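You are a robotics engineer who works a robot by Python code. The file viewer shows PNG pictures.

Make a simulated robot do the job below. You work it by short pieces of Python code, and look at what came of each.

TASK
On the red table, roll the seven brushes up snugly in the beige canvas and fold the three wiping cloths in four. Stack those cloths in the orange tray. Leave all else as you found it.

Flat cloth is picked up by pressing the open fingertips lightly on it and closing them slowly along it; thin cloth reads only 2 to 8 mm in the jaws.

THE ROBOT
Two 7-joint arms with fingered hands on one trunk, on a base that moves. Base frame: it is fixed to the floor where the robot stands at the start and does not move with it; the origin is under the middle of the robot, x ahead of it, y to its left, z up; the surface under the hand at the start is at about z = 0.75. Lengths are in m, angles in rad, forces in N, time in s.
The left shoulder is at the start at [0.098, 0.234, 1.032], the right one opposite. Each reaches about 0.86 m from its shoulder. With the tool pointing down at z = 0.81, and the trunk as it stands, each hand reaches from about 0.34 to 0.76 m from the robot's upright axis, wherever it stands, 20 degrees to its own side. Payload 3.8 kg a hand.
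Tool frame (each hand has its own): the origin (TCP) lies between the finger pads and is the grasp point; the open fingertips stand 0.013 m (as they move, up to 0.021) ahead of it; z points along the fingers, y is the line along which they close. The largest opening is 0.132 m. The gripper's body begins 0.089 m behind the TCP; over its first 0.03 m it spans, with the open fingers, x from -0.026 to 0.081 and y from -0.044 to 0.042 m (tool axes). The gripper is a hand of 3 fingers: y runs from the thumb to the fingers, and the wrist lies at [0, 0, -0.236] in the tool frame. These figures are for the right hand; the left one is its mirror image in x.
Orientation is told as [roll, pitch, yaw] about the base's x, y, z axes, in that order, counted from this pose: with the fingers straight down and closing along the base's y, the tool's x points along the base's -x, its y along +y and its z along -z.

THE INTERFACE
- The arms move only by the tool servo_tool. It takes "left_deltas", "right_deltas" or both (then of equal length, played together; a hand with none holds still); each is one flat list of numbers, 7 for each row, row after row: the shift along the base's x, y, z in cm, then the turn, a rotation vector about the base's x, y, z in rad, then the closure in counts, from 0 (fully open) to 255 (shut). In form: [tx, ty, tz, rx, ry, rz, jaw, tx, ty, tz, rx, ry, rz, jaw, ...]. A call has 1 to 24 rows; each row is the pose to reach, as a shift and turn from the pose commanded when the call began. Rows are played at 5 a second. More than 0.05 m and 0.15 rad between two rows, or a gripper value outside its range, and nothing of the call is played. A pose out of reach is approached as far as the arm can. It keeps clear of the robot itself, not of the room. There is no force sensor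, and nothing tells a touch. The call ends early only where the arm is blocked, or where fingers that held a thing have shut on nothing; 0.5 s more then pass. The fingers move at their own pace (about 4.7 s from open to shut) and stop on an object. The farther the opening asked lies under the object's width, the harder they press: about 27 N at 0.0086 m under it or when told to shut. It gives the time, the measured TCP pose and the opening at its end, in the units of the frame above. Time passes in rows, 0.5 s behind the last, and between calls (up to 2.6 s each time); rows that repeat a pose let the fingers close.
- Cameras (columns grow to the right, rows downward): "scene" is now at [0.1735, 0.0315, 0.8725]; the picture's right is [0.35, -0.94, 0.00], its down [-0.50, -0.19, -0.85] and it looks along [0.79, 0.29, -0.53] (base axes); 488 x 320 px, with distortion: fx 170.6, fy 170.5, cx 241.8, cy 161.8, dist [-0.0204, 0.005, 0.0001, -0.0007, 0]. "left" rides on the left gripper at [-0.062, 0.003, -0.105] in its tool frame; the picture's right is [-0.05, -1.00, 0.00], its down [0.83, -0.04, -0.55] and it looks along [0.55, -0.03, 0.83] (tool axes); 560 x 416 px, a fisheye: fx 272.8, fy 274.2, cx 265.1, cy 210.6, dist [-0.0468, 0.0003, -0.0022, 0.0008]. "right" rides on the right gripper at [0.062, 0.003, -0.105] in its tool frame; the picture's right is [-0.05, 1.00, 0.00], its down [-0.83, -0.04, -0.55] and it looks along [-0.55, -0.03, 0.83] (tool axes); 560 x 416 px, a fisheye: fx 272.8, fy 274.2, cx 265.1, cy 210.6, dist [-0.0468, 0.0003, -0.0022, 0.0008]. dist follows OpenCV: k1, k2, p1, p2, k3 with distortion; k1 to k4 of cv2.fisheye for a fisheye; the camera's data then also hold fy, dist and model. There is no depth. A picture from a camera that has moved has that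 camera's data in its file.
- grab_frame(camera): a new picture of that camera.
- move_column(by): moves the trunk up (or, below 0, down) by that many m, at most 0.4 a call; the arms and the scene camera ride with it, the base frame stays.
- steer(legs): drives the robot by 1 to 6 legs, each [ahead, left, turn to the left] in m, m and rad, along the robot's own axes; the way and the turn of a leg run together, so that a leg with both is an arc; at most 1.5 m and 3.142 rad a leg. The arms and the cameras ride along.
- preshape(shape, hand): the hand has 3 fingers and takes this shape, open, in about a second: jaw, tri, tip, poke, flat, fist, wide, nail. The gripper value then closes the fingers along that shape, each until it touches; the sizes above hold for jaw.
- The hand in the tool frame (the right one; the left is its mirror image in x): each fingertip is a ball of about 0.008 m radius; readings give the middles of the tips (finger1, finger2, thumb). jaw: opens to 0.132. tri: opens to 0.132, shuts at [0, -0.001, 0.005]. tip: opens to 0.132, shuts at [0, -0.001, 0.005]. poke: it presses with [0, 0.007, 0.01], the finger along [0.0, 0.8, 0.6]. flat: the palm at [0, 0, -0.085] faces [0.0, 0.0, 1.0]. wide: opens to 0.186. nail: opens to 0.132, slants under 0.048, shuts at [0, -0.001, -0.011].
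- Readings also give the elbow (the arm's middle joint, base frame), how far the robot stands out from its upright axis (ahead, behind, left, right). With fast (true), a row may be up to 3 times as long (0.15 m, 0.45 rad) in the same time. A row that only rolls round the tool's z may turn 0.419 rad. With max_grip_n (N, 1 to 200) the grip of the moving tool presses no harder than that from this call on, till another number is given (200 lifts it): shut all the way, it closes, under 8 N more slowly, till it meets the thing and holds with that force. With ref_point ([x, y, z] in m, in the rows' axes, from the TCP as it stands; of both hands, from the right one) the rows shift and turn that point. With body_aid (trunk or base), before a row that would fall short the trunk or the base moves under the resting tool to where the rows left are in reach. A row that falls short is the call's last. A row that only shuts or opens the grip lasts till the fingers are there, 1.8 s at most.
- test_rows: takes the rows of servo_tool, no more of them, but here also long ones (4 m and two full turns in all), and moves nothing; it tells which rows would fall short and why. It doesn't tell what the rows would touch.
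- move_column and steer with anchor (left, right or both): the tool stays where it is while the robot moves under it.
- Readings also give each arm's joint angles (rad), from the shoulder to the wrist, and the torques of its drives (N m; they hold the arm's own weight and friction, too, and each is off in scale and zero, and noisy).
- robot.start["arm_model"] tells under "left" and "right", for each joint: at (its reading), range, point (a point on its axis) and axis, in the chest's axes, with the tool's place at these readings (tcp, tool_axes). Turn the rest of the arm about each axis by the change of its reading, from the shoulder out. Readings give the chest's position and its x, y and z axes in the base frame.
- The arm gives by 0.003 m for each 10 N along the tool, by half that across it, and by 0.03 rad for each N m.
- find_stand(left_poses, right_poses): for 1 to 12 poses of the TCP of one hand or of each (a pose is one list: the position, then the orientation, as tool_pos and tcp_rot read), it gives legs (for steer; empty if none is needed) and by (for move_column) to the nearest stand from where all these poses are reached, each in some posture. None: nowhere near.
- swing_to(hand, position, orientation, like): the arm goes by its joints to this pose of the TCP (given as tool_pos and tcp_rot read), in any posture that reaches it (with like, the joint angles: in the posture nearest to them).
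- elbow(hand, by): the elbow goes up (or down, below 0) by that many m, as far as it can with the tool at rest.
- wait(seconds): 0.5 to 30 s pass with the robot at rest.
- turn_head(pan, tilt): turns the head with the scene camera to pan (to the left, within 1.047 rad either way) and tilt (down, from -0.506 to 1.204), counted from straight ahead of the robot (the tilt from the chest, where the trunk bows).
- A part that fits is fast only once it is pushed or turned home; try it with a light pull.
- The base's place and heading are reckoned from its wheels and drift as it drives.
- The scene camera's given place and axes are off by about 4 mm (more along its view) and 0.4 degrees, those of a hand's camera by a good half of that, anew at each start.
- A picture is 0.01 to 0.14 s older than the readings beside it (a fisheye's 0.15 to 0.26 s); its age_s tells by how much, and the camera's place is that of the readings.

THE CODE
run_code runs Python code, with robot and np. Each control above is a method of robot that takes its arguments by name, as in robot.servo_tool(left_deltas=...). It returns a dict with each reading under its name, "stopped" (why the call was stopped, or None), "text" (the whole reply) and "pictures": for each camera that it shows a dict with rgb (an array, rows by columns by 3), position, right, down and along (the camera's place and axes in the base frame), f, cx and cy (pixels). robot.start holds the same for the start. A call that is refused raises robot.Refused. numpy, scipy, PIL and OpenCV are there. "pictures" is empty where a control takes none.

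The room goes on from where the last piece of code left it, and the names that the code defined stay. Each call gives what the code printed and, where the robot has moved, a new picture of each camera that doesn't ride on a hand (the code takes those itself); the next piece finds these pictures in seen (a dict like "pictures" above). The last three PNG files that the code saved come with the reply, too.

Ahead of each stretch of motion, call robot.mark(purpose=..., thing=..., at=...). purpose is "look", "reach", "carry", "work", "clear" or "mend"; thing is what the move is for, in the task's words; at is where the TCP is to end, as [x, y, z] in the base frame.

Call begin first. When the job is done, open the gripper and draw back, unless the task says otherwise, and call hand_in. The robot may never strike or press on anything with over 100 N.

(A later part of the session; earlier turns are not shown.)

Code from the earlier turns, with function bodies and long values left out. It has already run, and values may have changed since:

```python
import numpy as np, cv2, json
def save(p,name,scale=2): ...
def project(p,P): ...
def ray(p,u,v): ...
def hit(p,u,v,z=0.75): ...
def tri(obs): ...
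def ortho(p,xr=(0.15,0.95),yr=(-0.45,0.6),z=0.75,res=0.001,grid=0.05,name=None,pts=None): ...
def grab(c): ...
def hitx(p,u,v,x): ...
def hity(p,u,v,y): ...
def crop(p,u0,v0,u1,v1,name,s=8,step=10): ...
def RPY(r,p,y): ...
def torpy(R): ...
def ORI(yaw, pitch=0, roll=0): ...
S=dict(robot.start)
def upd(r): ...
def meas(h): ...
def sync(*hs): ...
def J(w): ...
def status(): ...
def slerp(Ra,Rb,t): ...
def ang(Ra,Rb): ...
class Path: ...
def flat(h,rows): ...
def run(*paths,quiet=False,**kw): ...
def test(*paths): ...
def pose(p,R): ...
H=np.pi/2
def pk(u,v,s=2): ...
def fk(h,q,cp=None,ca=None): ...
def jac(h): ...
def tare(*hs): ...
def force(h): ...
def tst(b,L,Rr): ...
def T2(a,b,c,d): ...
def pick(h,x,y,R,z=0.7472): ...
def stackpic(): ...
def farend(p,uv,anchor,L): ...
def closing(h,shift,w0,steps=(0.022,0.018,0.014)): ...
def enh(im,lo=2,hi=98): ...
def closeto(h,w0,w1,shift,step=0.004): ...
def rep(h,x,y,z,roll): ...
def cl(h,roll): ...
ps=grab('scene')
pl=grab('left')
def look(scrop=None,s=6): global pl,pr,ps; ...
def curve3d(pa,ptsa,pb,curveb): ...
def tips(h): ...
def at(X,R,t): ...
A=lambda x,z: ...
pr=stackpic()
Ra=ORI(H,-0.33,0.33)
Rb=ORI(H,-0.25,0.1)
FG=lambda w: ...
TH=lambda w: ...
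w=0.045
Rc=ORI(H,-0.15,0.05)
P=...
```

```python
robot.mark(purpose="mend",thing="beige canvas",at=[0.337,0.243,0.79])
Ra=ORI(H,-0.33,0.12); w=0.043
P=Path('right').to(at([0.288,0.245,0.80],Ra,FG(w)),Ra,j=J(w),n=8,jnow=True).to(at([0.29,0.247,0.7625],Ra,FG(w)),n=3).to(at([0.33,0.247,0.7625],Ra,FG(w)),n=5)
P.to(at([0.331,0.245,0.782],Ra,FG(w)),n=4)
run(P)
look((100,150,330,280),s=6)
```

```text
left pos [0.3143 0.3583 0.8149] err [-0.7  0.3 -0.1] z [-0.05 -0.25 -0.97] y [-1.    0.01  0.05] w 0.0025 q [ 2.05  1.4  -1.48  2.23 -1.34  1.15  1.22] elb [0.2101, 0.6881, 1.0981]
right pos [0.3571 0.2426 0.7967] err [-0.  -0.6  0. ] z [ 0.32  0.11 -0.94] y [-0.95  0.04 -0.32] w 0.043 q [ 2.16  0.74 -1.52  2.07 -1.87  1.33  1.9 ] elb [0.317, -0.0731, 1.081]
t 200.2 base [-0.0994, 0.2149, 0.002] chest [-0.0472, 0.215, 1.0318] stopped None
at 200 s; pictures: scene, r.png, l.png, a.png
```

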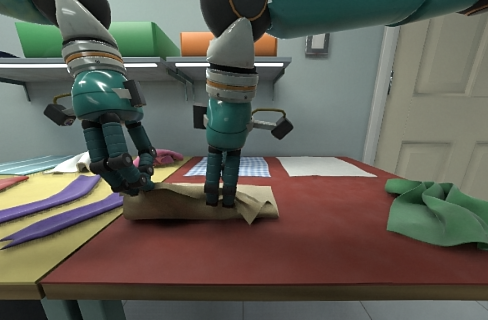

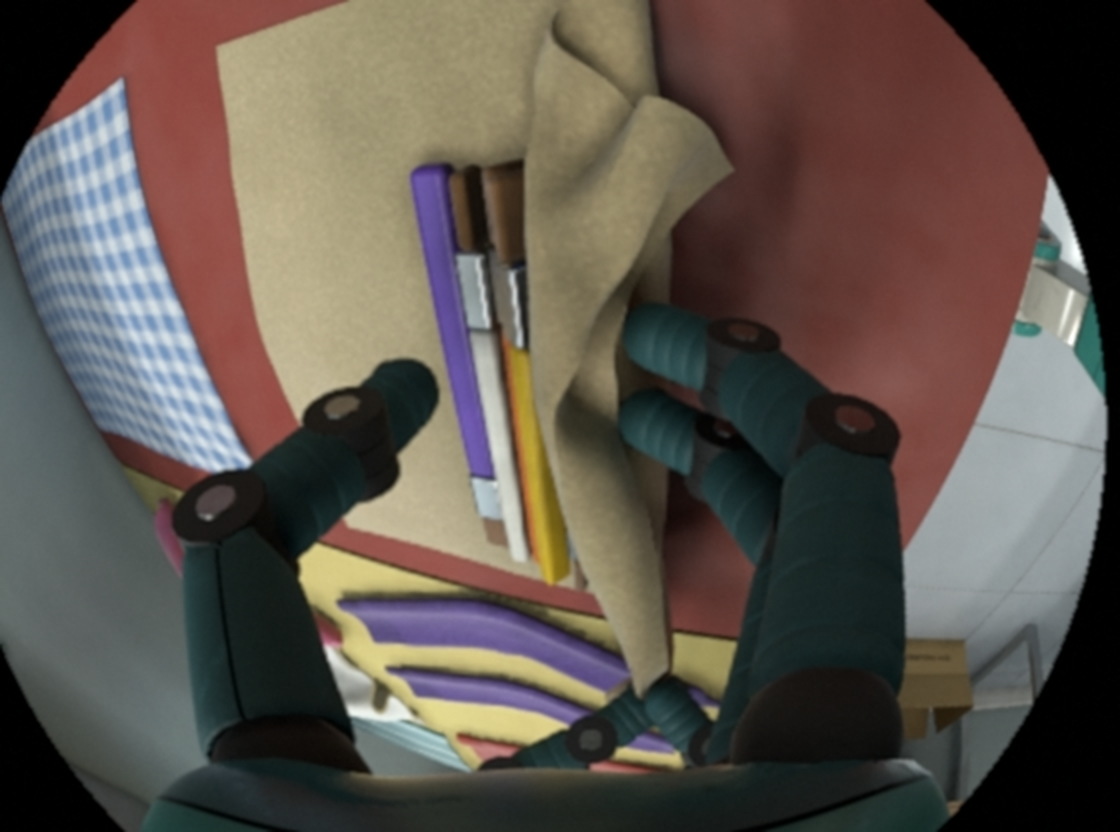

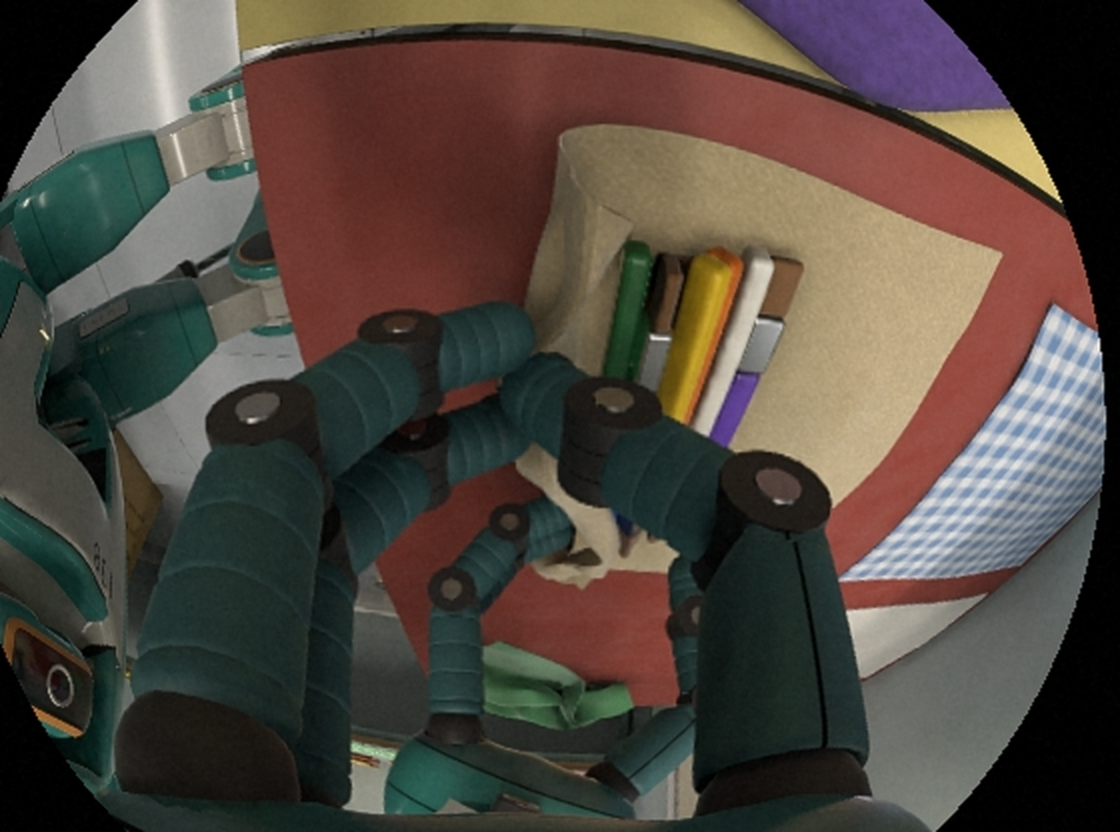

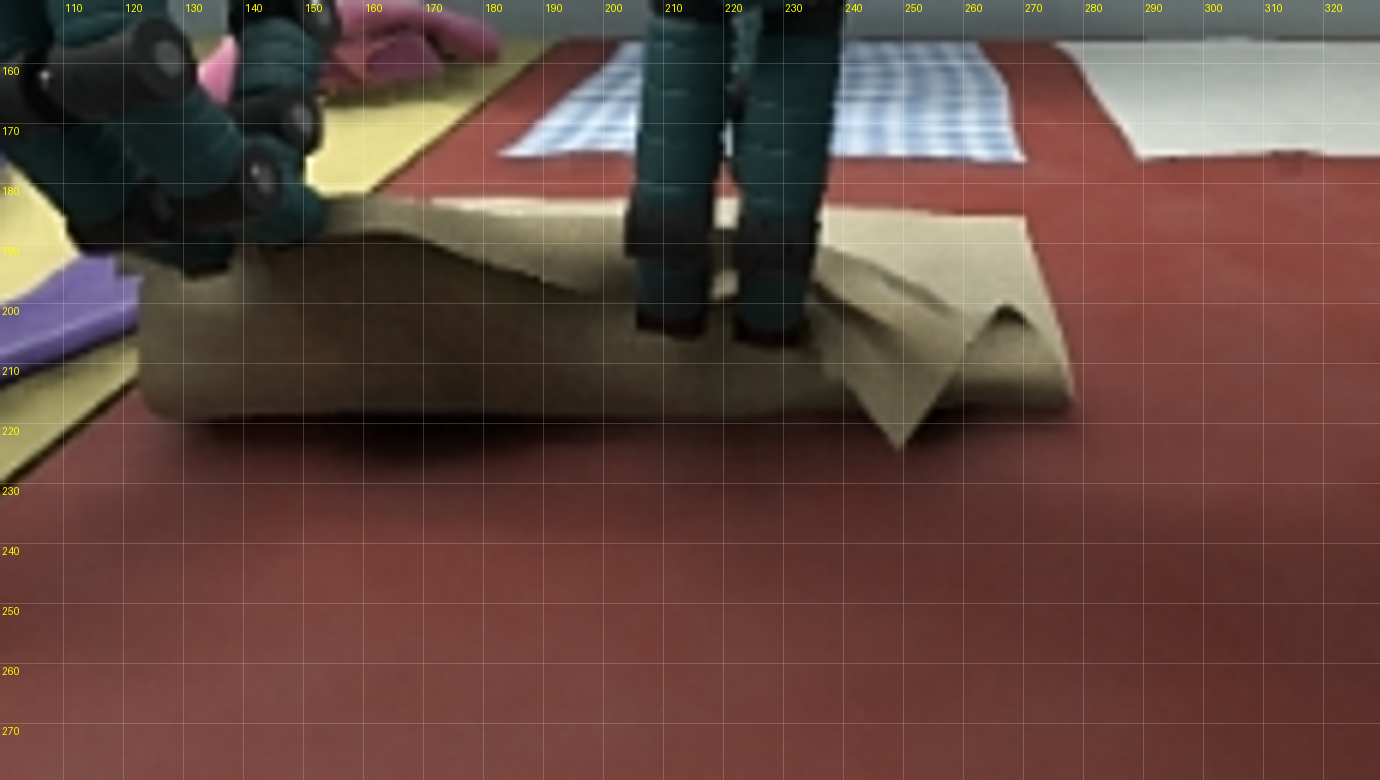

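```python
robot.mark(purpose="work",thing="beige canvas",at=[0.393,0.353,0.783])
Rb=ORI(H,-0.1,0.1)
PR=Path('right').to(at([0.352,0.24,0.784],Rb,FG(w)),Rb,n=4).to(at([0.392,0.236,0.782],Rb,FG(w)),n=7)
PL=Path('left').to([0.393,0.353,0.784],ORI(H,0.6,-0.12),n=11,via=[[0.36,0.355,0.812]])
run(PL,PR)
look((100,150,330,250),s=6)
```

```text
left pos [0.3927 0.3528 0.7841] err [-0.3 -0.2  0.1] z [-0.57 -0.1  -0.82] y [-0.82  0.07  0.56] w 0.0025 q [ 1.98  0.89 -1.53  1.26 -0.96  1.7   0.73] elb [0.302, 0.563, 1.0419]
right pos [0.4212 0.2349 0.7903] err [ 0.4 -0.3 -0.1] z [ 0.1   0.1  -0.99] y [-1.    0.01 -0.1 ] w 0.043 q [ 2.1   0.73 -1.48  1.67 -1.58  1.3   1.42] elb [0.318, -0.0741, 1.0679]
t 202.9 base [-0.0994, 0.2149, 0.002] chest [-0.048, 0.2149, 1.0355] stopped None
at 203 s; pictures: scene, r.png, l.png, a.png
```

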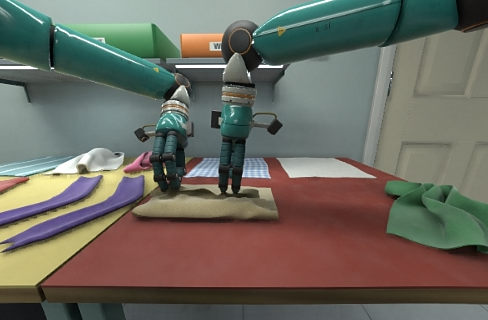

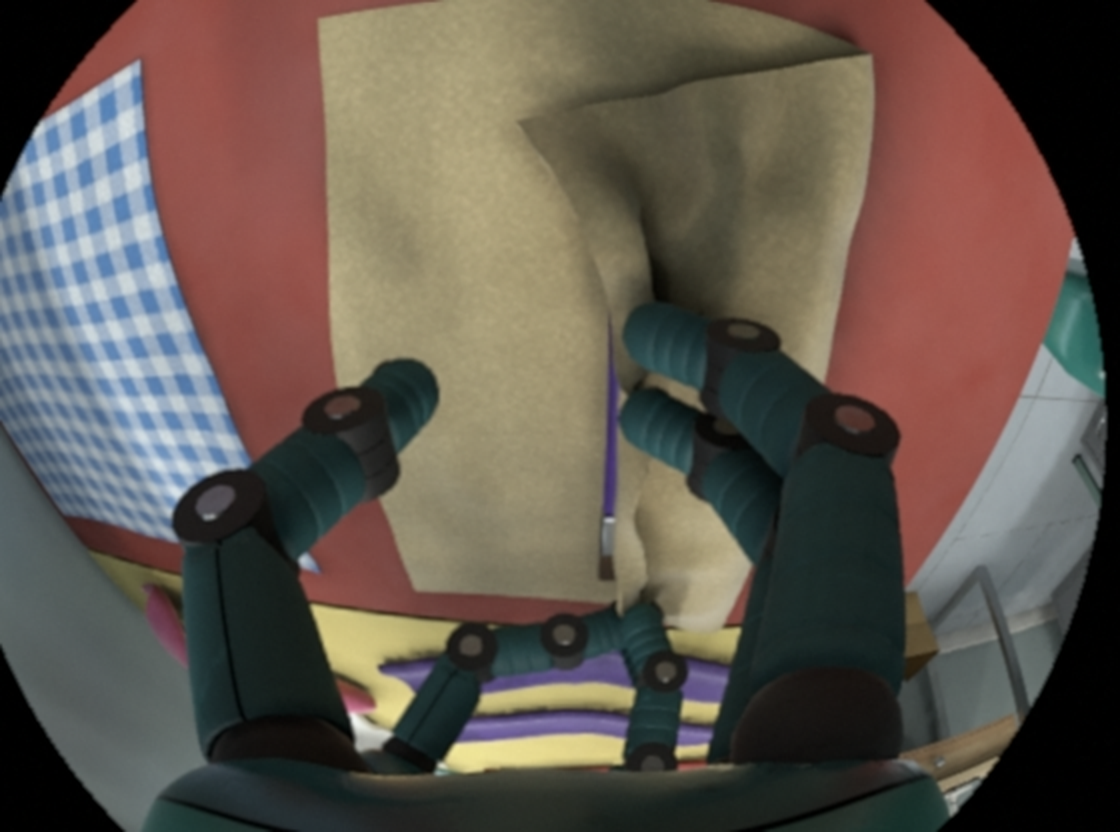

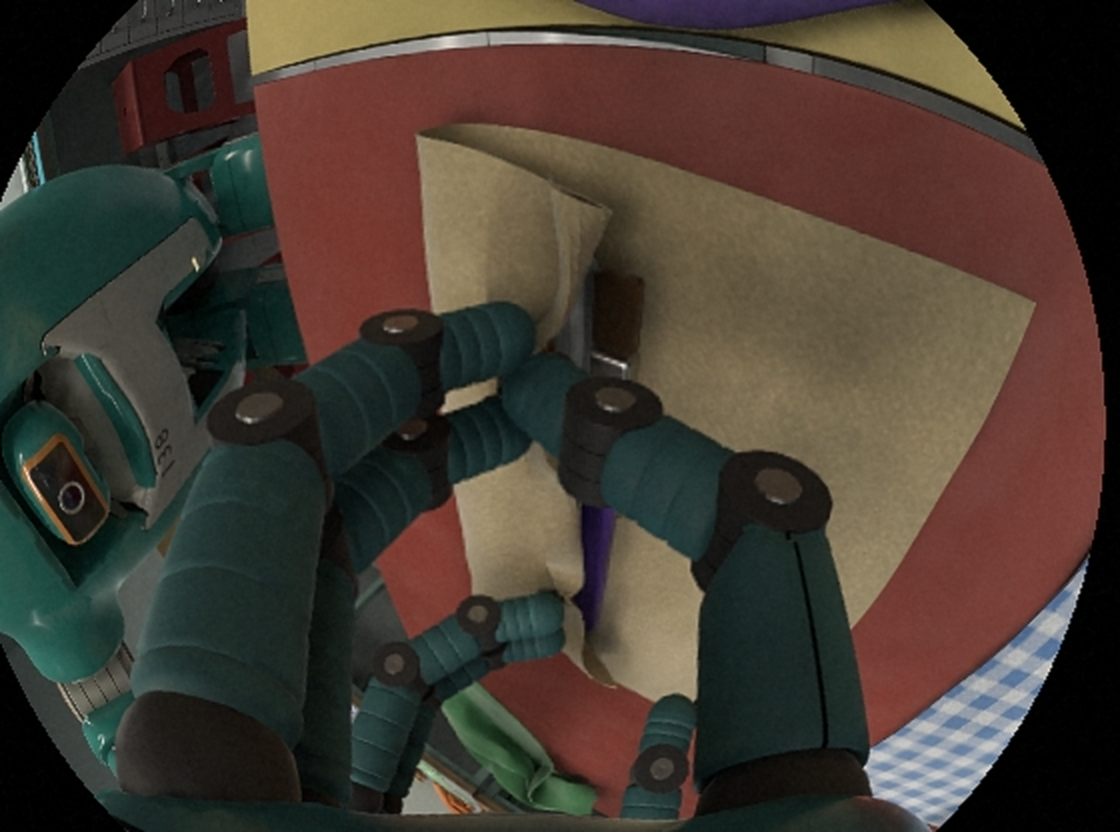

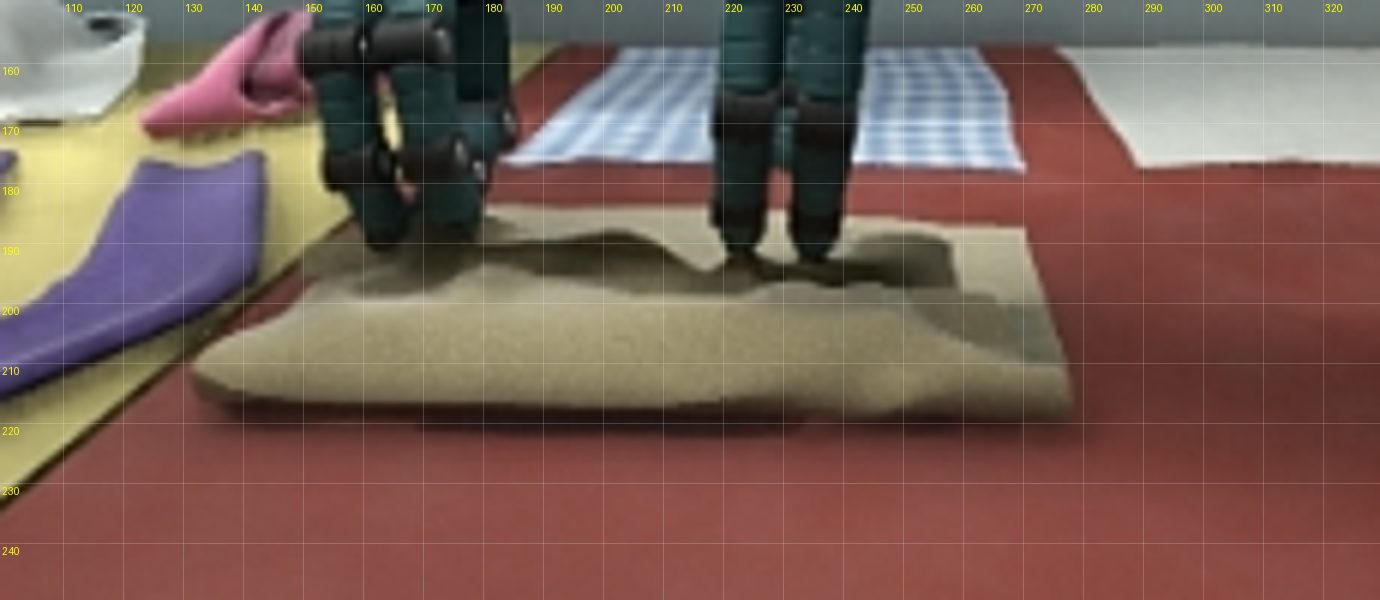

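```python
robot.mark(purpose="work",thing="beige canvas",at=[0.408,0.353,0.775])
Rb=ORI(H,-0.03,0.04)
PR=Path('right').to(at([0.381,0.234,0.783],Rb,FG(w)),Rb,n=2).to(at([0.383,0.234,0.7725],Rb,FG(w)),n=3).to(at([0.398,0.234,0.768],Rb,FG(w)),n=3).to(at([0.410,0.234,0.763],Rb,FG(w)),n=3)
PL=Path('left').hold(4).to([0.407,0.353,0.776],ORI(H,0.68,-0.08),n=7)
run(PL,PR)
look((100,150,330,250),s=6)
```

```text
left pos [0.4064 0.3526 0.776 ] err [-0.6 -0.4  0. ] z [-0.63 -0.06 -0.78] y [-0.78  0.05  0.62] w 0.0025 q [ 1.97  0.77 -1.56  1.04 -0.96  1.82  0.66] elb [0.3121, 0.5291, 1.0281]
right pos [0.4389 0.2341 0.7732] err [-0.4  0.4  3.8] z [ 0.02  0.04 -1.  ] y [-1.    0.   -0.02] w 0.0439 q [ 2.08  0.64 -1.48  1.48 -1.51  1.36  1.28] elb [0.322, -0.049, 1.054]
t 205.5 base [-0.0994, 0.2149, 0.002] chest [-0.0485, 0.2149, 1.0355] stopped None
at 206 s; pictures: scene, r.png, l.png, a.png
```

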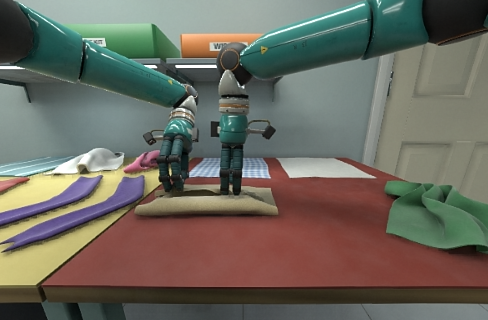

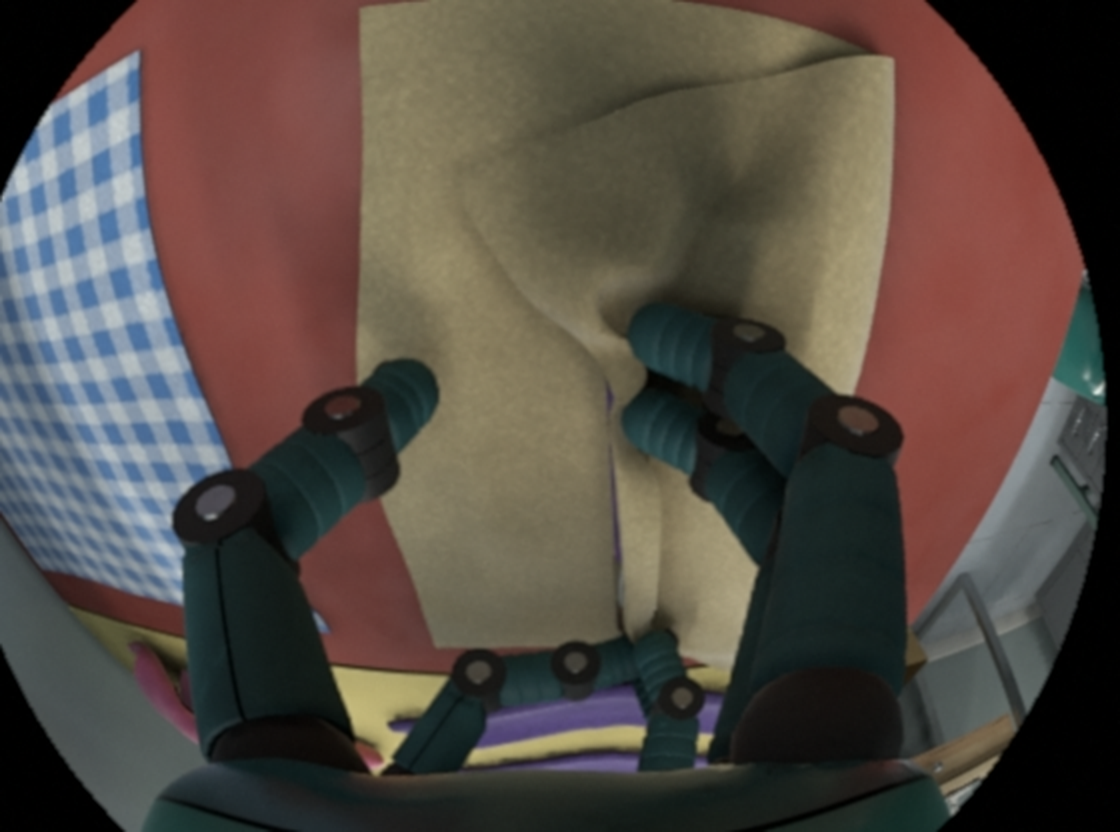

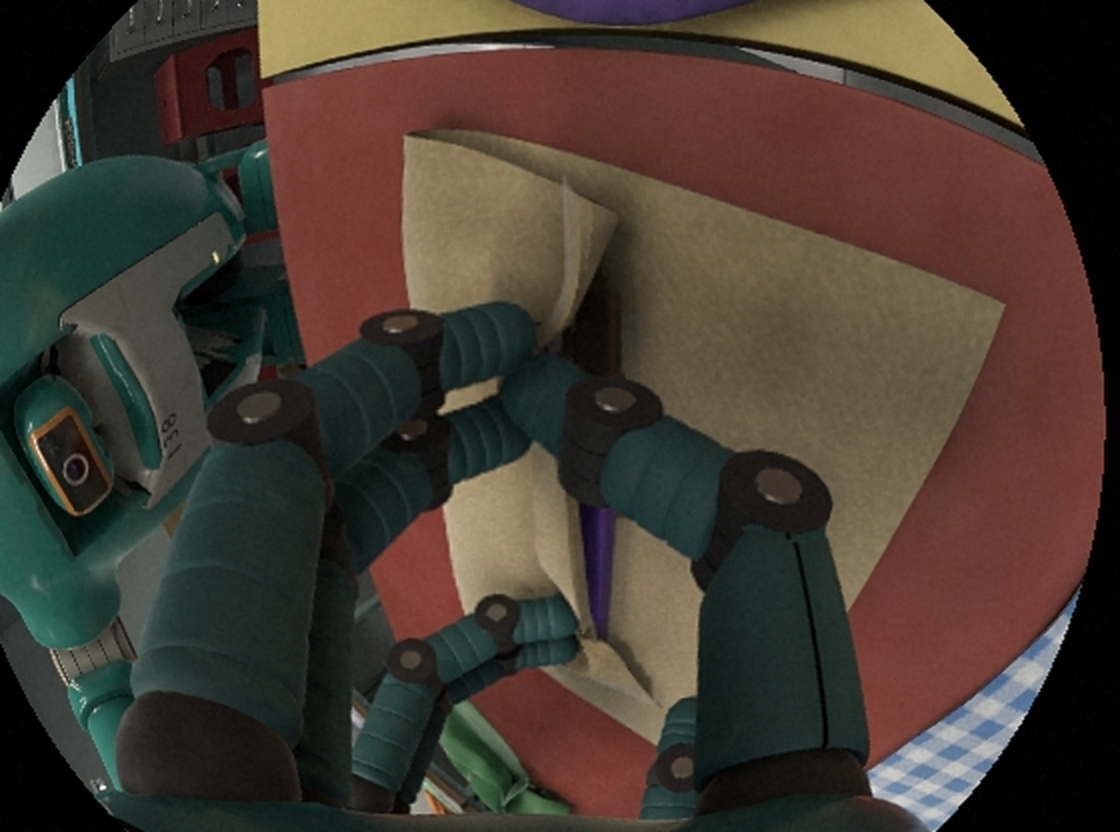

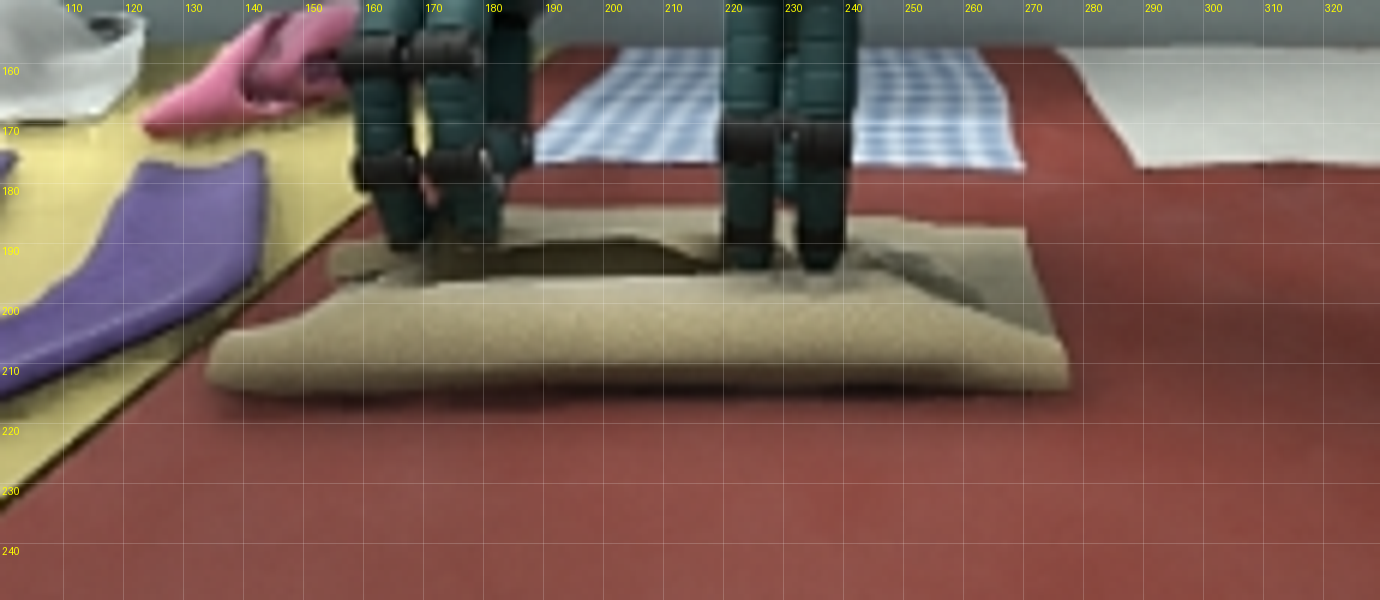

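```python
print([hit(pr,*pk(*q),z=0.757).round(3) for q in [(608,395),(612,500),(618,600)]])
print([hit(pl,*pk(*q),z=0.755).round(3) for q in [(621,300),(612,520),(607,635),(583,510)]])
print('back',[hit(ps,u,v,0.753).round(3) for u,v in [(150,215),(200,214),(260,214)]], [hit(pr,*pk(*q),z=0.757).round(3) for q in [(893,100),(878,300),(860,385)]])
print('far',hit(pr,*pk(360,10),z=0.751),hit(pr,*pk(358,350),z=0.751),hit(pl,*pk(1005,304),z=0.749))
ortho(pr,xr=(0.30,0.52),yr=(0.12,0.42),z=0.757,res=0.0003,grid=0.01,name='b.png');ortho(pl,xr=(0.30,0.52),yr=(0.12,0.42),z=0.755,res=0.0003,grid=0.01,name='a.png');
```

```text
[array([0.42 , 0.246, 0.757]), array([0.418, 0.284, 0.757]), array([0.413, 0.337, 0.757])]
[array([0.415, 0.371, 0.755]), array([0.42 , 0.303, 0.755]), array([0.426, 0.241, 0.755]), array([0.41 , 0.3  , 0.755])]
back [array([0.343, 0.371, 0.753]), array([0.347, 0.287, 0.753]), array([0.347, 0.184, 0.753])] [array([0.348, 0.161, 0.757]), array([0.345, 0.217, 0.757]), array([0.343, 0.244, 0.757])]
far [0.47344968 0.14314508 0.751     ] [0.48695881 0.23211296 0.751     ] [0.49557087 0.39870423 0.749     ]
at 206 s; pictures: b.png, a.png
```

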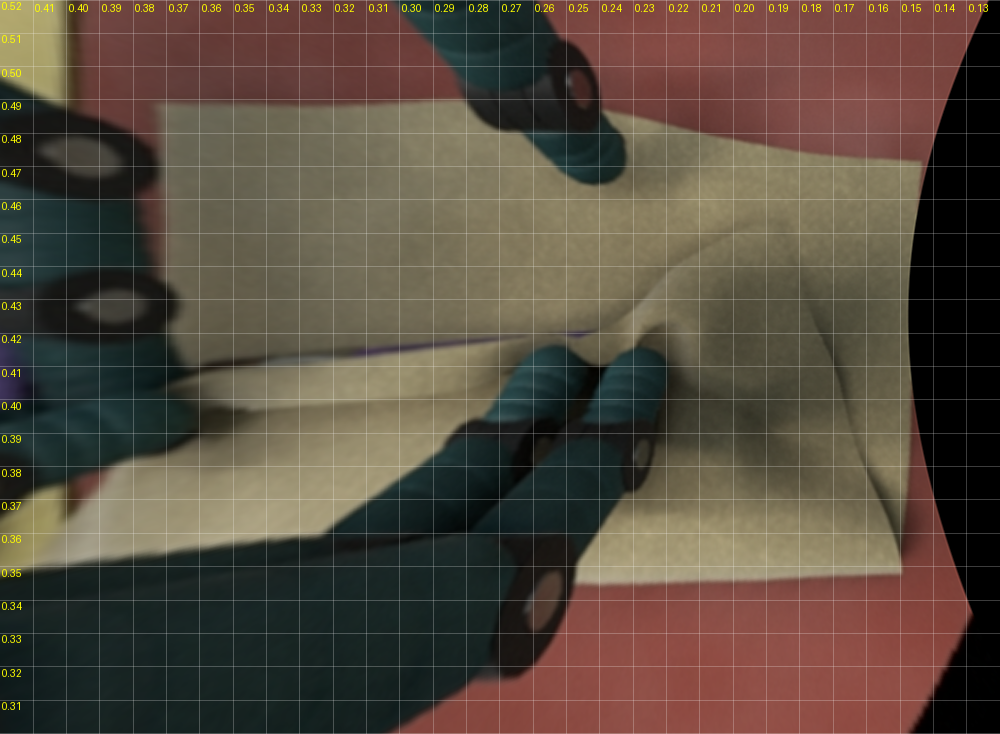

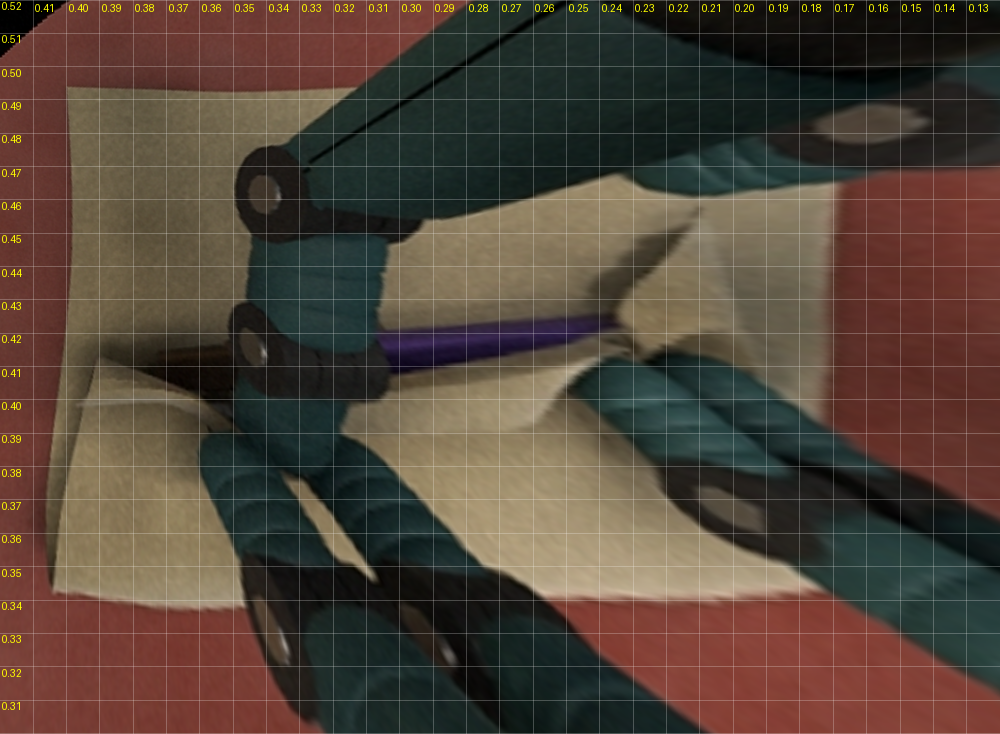

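```python
import inspect
status()
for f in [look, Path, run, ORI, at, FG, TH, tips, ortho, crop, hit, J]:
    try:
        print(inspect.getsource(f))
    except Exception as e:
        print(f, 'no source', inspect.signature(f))
look()
```

```text
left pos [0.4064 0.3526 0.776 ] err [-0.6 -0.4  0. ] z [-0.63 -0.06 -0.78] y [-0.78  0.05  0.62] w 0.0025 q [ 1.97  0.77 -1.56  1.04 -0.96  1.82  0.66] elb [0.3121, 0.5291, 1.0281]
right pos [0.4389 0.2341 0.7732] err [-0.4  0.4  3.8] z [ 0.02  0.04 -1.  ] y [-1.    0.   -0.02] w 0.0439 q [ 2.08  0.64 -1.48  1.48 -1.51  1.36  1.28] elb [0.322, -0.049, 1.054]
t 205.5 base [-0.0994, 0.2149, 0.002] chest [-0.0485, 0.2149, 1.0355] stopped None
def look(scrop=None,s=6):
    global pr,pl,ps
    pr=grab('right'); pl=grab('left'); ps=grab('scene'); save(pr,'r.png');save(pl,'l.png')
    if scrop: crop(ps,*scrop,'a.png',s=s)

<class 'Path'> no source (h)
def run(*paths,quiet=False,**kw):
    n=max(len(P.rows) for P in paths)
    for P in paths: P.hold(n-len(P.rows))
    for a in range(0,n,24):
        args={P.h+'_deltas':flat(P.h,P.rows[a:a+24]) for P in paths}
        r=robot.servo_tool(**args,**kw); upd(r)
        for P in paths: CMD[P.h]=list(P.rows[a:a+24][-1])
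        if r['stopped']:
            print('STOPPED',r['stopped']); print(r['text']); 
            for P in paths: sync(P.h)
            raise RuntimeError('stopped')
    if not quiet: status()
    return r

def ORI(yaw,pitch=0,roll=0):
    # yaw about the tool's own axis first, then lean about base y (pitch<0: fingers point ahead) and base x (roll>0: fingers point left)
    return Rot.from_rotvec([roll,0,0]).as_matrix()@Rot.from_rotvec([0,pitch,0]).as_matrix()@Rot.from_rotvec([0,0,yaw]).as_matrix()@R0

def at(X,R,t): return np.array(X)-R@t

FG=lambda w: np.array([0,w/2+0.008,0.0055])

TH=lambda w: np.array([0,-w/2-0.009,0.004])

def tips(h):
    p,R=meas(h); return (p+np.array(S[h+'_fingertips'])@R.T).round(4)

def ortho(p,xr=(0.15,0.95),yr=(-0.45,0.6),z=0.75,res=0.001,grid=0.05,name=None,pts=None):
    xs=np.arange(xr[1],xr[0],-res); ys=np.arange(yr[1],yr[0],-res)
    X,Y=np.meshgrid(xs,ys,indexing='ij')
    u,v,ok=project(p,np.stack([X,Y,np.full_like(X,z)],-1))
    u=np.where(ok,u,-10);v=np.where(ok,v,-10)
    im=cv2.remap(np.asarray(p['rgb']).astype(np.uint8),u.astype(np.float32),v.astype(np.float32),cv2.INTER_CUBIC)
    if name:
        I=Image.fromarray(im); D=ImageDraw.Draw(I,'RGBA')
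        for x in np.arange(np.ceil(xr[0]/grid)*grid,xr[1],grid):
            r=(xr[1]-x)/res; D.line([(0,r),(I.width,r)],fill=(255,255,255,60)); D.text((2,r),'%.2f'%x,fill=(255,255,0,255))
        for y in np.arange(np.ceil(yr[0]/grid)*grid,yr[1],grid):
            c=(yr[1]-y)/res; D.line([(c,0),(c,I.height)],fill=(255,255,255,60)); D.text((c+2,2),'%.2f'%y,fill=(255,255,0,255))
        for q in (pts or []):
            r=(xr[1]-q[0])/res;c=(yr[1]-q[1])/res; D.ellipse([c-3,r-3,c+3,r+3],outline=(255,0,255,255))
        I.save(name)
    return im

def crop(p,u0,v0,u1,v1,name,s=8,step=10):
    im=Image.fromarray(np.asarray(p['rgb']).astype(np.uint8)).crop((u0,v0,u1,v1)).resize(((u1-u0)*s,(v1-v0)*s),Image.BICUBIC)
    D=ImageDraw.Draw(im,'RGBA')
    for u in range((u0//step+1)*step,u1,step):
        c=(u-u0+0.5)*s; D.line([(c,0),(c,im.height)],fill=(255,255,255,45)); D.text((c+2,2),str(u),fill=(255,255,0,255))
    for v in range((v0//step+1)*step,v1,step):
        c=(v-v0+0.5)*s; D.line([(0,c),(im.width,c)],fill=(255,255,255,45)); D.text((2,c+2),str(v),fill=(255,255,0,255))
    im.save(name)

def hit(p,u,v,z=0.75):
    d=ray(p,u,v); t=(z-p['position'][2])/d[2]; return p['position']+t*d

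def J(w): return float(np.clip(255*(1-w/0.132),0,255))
at 207 s; pictures: r.png, l.png
```

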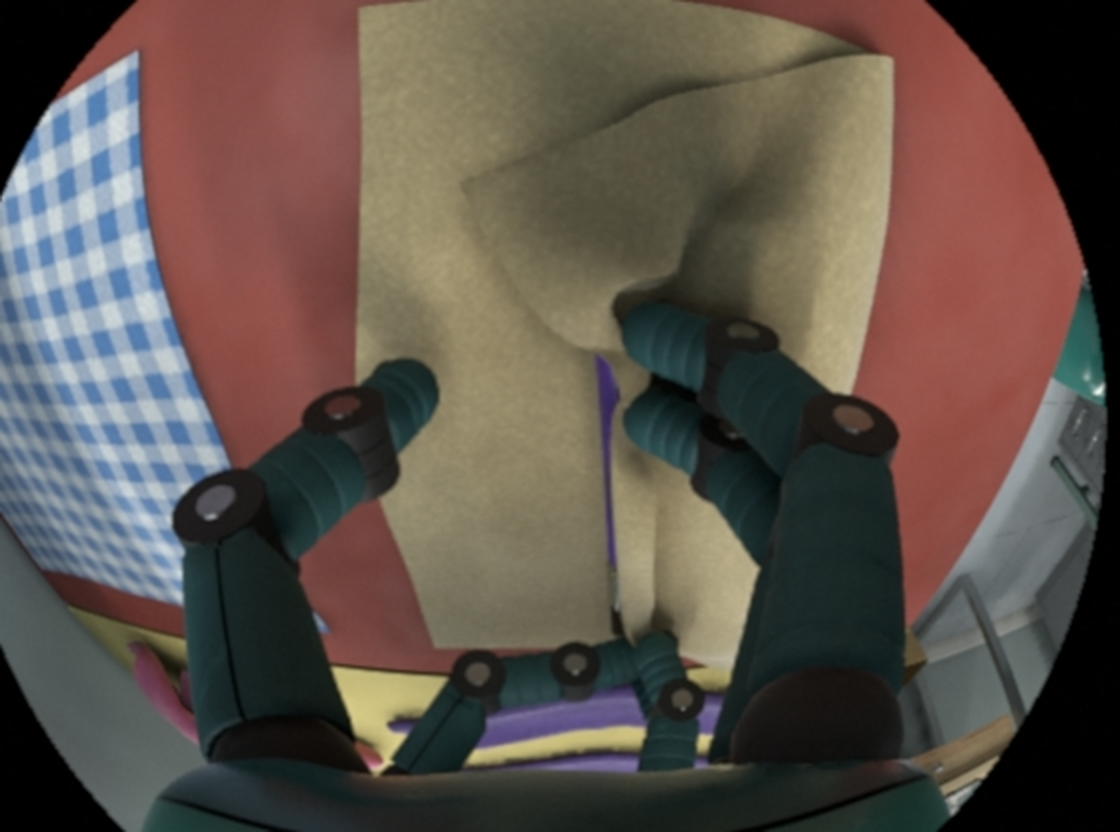

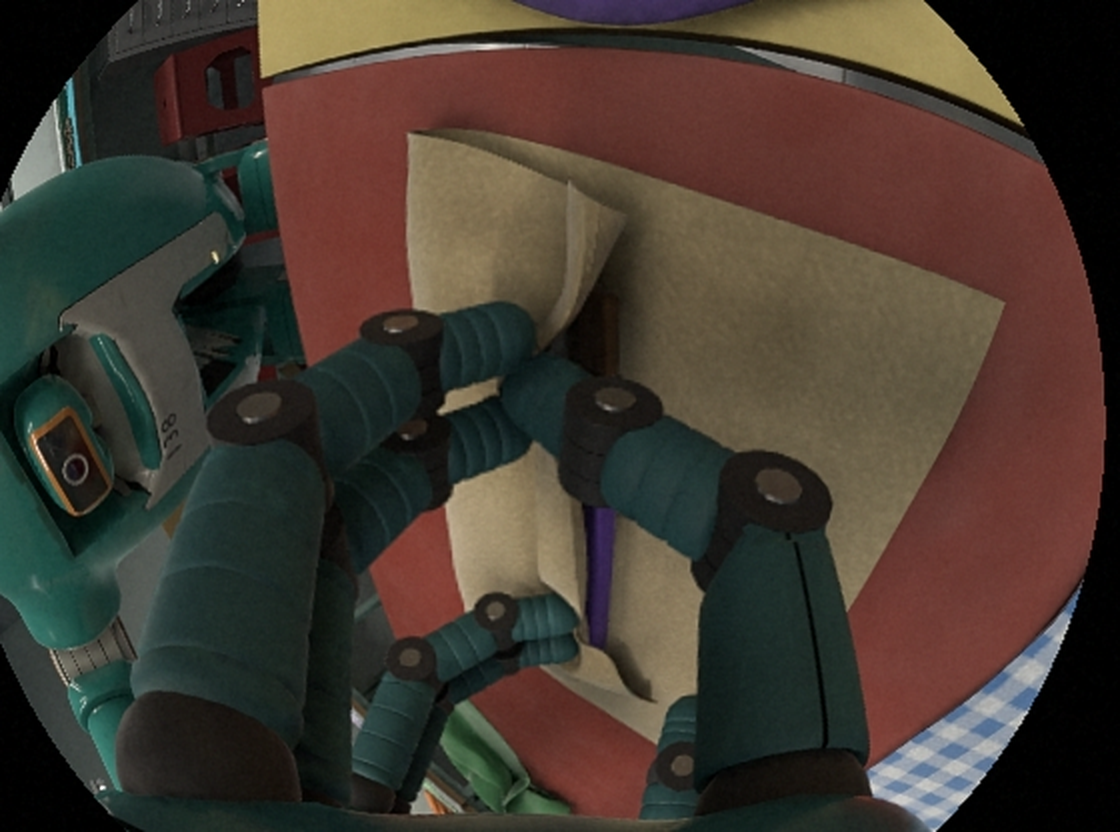

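```python
ortho(pr,xr=(0.30,0.54),yr=(0.12,0.44),z=0.755,res=0.0004,grid=0.02,name='o1.png')
ortho(pl,xr=(0.30,0.54),yr=(0.12,0.44),z=0.755,res=0.0004,grid=0.02,name='o2.png')
save(ps,'a.png',3)
print(tips('left'),tips('right'))
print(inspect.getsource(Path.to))
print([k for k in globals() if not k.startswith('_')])
```

```text
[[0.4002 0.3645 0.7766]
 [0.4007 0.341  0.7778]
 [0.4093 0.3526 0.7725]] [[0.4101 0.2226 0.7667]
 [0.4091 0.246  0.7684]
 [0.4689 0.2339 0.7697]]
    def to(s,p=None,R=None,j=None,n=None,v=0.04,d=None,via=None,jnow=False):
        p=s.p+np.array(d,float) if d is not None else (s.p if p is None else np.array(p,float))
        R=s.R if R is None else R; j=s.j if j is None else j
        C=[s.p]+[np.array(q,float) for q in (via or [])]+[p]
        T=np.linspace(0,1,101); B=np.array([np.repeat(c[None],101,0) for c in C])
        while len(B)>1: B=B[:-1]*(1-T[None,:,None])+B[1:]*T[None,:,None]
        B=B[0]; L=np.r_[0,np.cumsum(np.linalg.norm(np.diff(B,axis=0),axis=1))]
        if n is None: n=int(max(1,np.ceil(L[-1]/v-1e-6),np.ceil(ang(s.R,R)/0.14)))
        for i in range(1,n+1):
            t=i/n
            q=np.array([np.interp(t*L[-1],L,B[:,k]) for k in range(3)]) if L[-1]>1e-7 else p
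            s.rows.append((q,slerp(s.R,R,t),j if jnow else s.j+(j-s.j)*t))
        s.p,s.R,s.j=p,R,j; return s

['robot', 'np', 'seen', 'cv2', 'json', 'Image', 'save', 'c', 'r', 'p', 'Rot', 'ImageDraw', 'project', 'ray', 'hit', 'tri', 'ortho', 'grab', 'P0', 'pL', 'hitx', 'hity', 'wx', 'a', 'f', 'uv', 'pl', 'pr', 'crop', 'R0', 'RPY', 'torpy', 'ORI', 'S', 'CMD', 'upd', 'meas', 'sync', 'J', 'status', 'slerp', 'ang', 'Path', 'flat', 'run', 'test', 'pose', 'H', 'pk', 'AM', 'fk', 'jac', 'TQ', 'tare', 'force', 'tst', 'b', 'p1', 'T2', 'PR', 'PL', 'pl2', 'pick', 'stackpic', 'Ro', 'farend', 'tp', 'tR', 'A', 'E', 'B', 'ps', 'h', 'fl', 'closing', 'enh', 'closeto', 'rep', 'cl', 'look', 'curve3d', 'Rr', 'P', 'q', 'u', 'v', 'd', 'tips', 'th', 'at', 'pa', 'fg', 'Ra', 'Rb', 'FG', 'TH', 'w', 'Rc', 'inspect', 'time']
at 207 s; pictures: o1.png, o2.png, a.png
```

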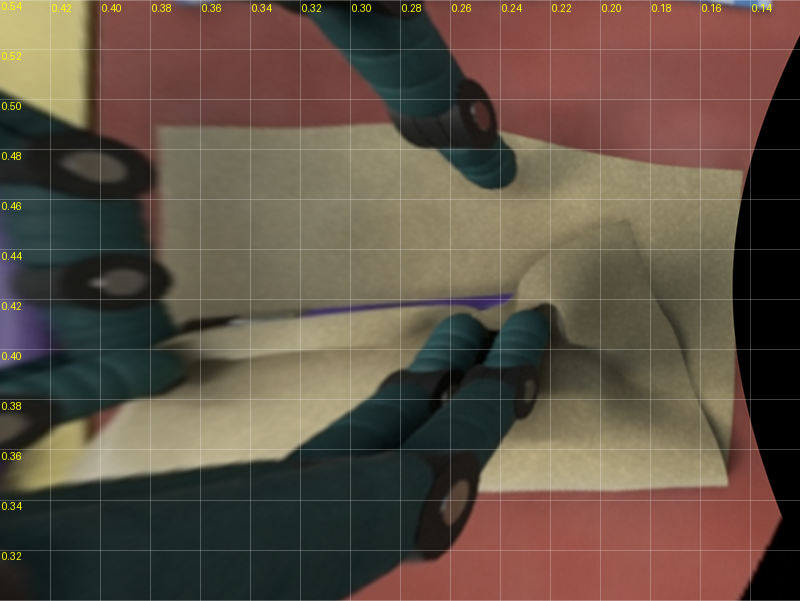

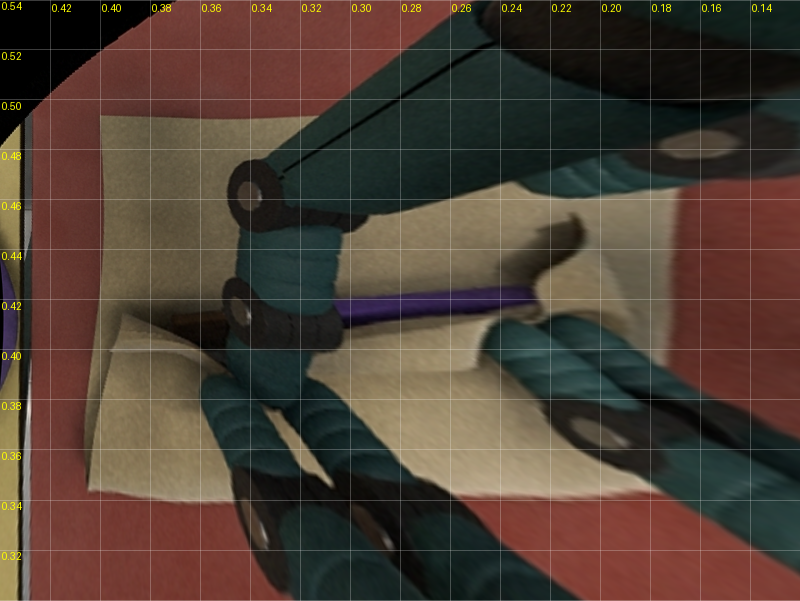

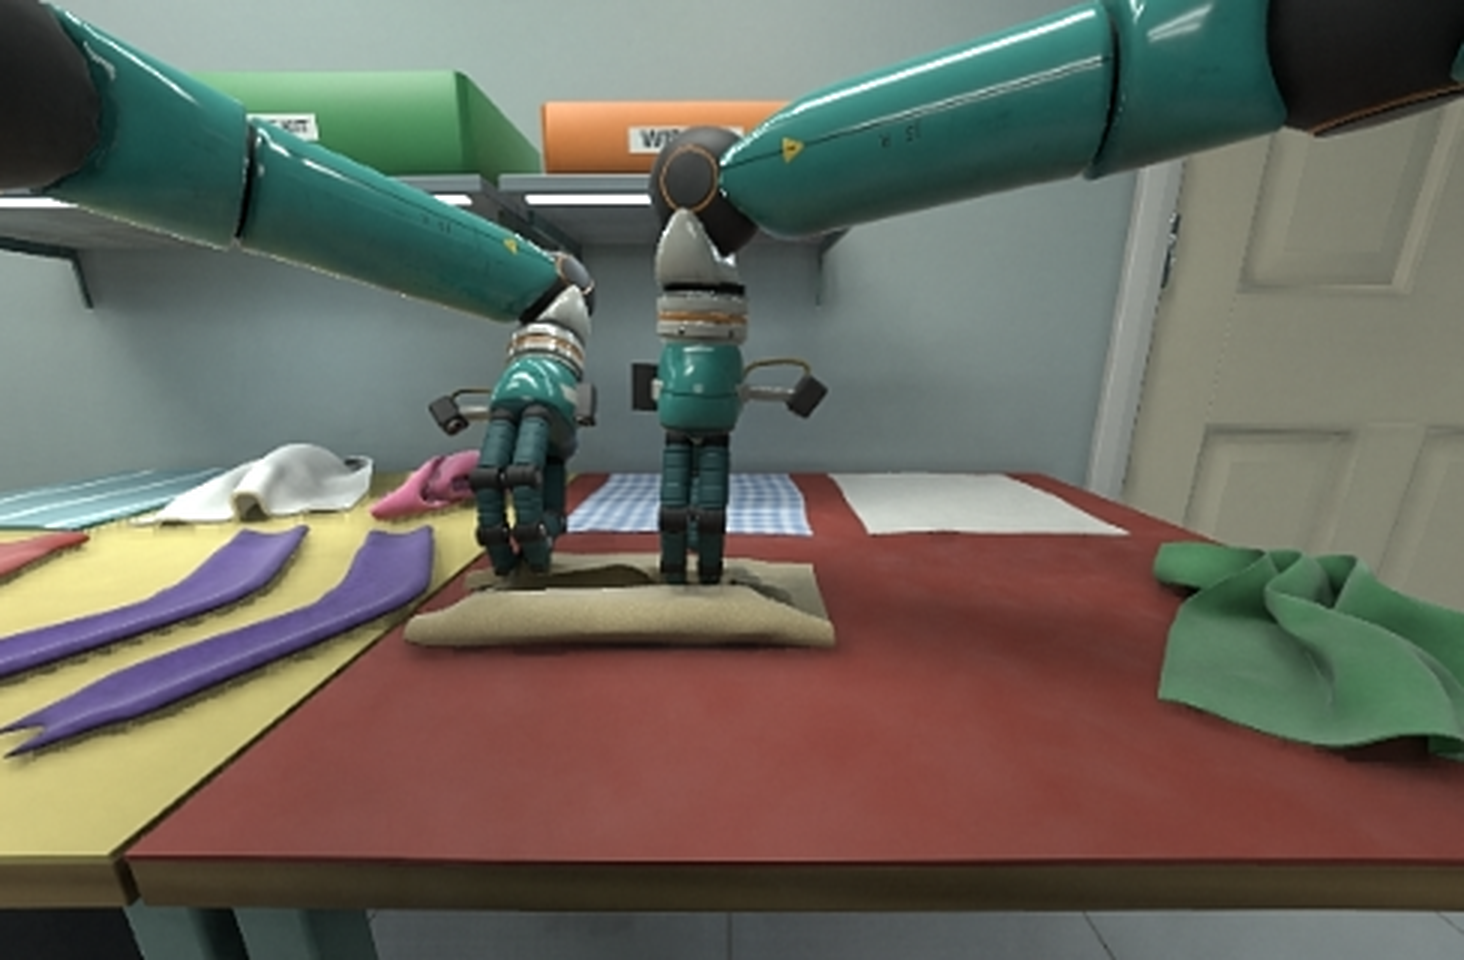

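```python
robot.mark(purpose='work',thing='beige canvas',at=[0.395,0.353,0.78])
L=Path('left'); Rr=Path('right')
L.to(d=[-0.012,0,0.002],n=3); Rr.to(d=[-0.014,0,0.003],n=3)
run(L,Rr,quiet=True)
robot.mark(purpose='reach',thing='far edge of the beige canvas',at=[0.472,0.35,0.785])
L=Path('left'); Rr=Path('right')
# left: thumb withdraws forward, fingers stay, then brush the hem flat on the way
Ra=ORI(H,0.45,-0.08); w=0.02
L.to(at([0.392,0.353,0.784],Ra,FG(w)),Ra,J(w),n=4)
Ra=ORI(H,0.2,-0.06); w=0.04
L.to(at([0.400,0.353,0.781],Ra,FG(w)),Ra,J(w),n=4)
Ra=ORI(H,0.0,-0.04); w=0.051
L.to(at([0.440,0.350,0.774],Ra,FG(w)),Ra,J(w),n=4)
Rr.to(d=[0,0,0.014],n=2)
Rb=ORI(H,0.0,0.04)
Rr.to(at([0.440,0.230,0.780],Rb,FG(0.051)),Rb,J(0.051),n=6,via=[Rr.p+np.array([0.02,0,0.008])])
run(L,Rr)
look((100,150,300,230),6)
print(tips('left'),tips('right'))
```

```text
left pos [0.4735 0.3501 0.7796] err [-0.  -0.1  0.1] z [-0.   -0.04 -1.  ] y [-1.  0.  0.] w 0.0506 q [ 2.06  1.   -1.56  1.55 -1.41  1.32  0.98] elb [0.2891, 0.5882, 1.0749]
right pos [0.4728 0.2295 0.786 ] err [-0.7 -0.3  0.5] z [ 0.    0.04 -1.  ] y [-1.  0.  0.] w 0.0517 q [ 2.09  0.61 -1.46  1.3  -1.46  1.41  1.14] elb [0.3231, -0.037, 1.0549]
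t 210.6 base [-0.0994, 0.2149, 0.002] chest [-0.048, 0.2149, 1.0355] stopped None
[[0.4399 0.3621 0.7742]
 [0.4402 0.3385 0.775 ]
 [0.5079 0.3499 0.7754]] [[0.4399 0.217  0.7796]
 [0.4397 0.2412 0.7819]
 [0.5079 0.229  0.7816]]
at 211 s; pictures: scene, r.png, l.png, a.png
```

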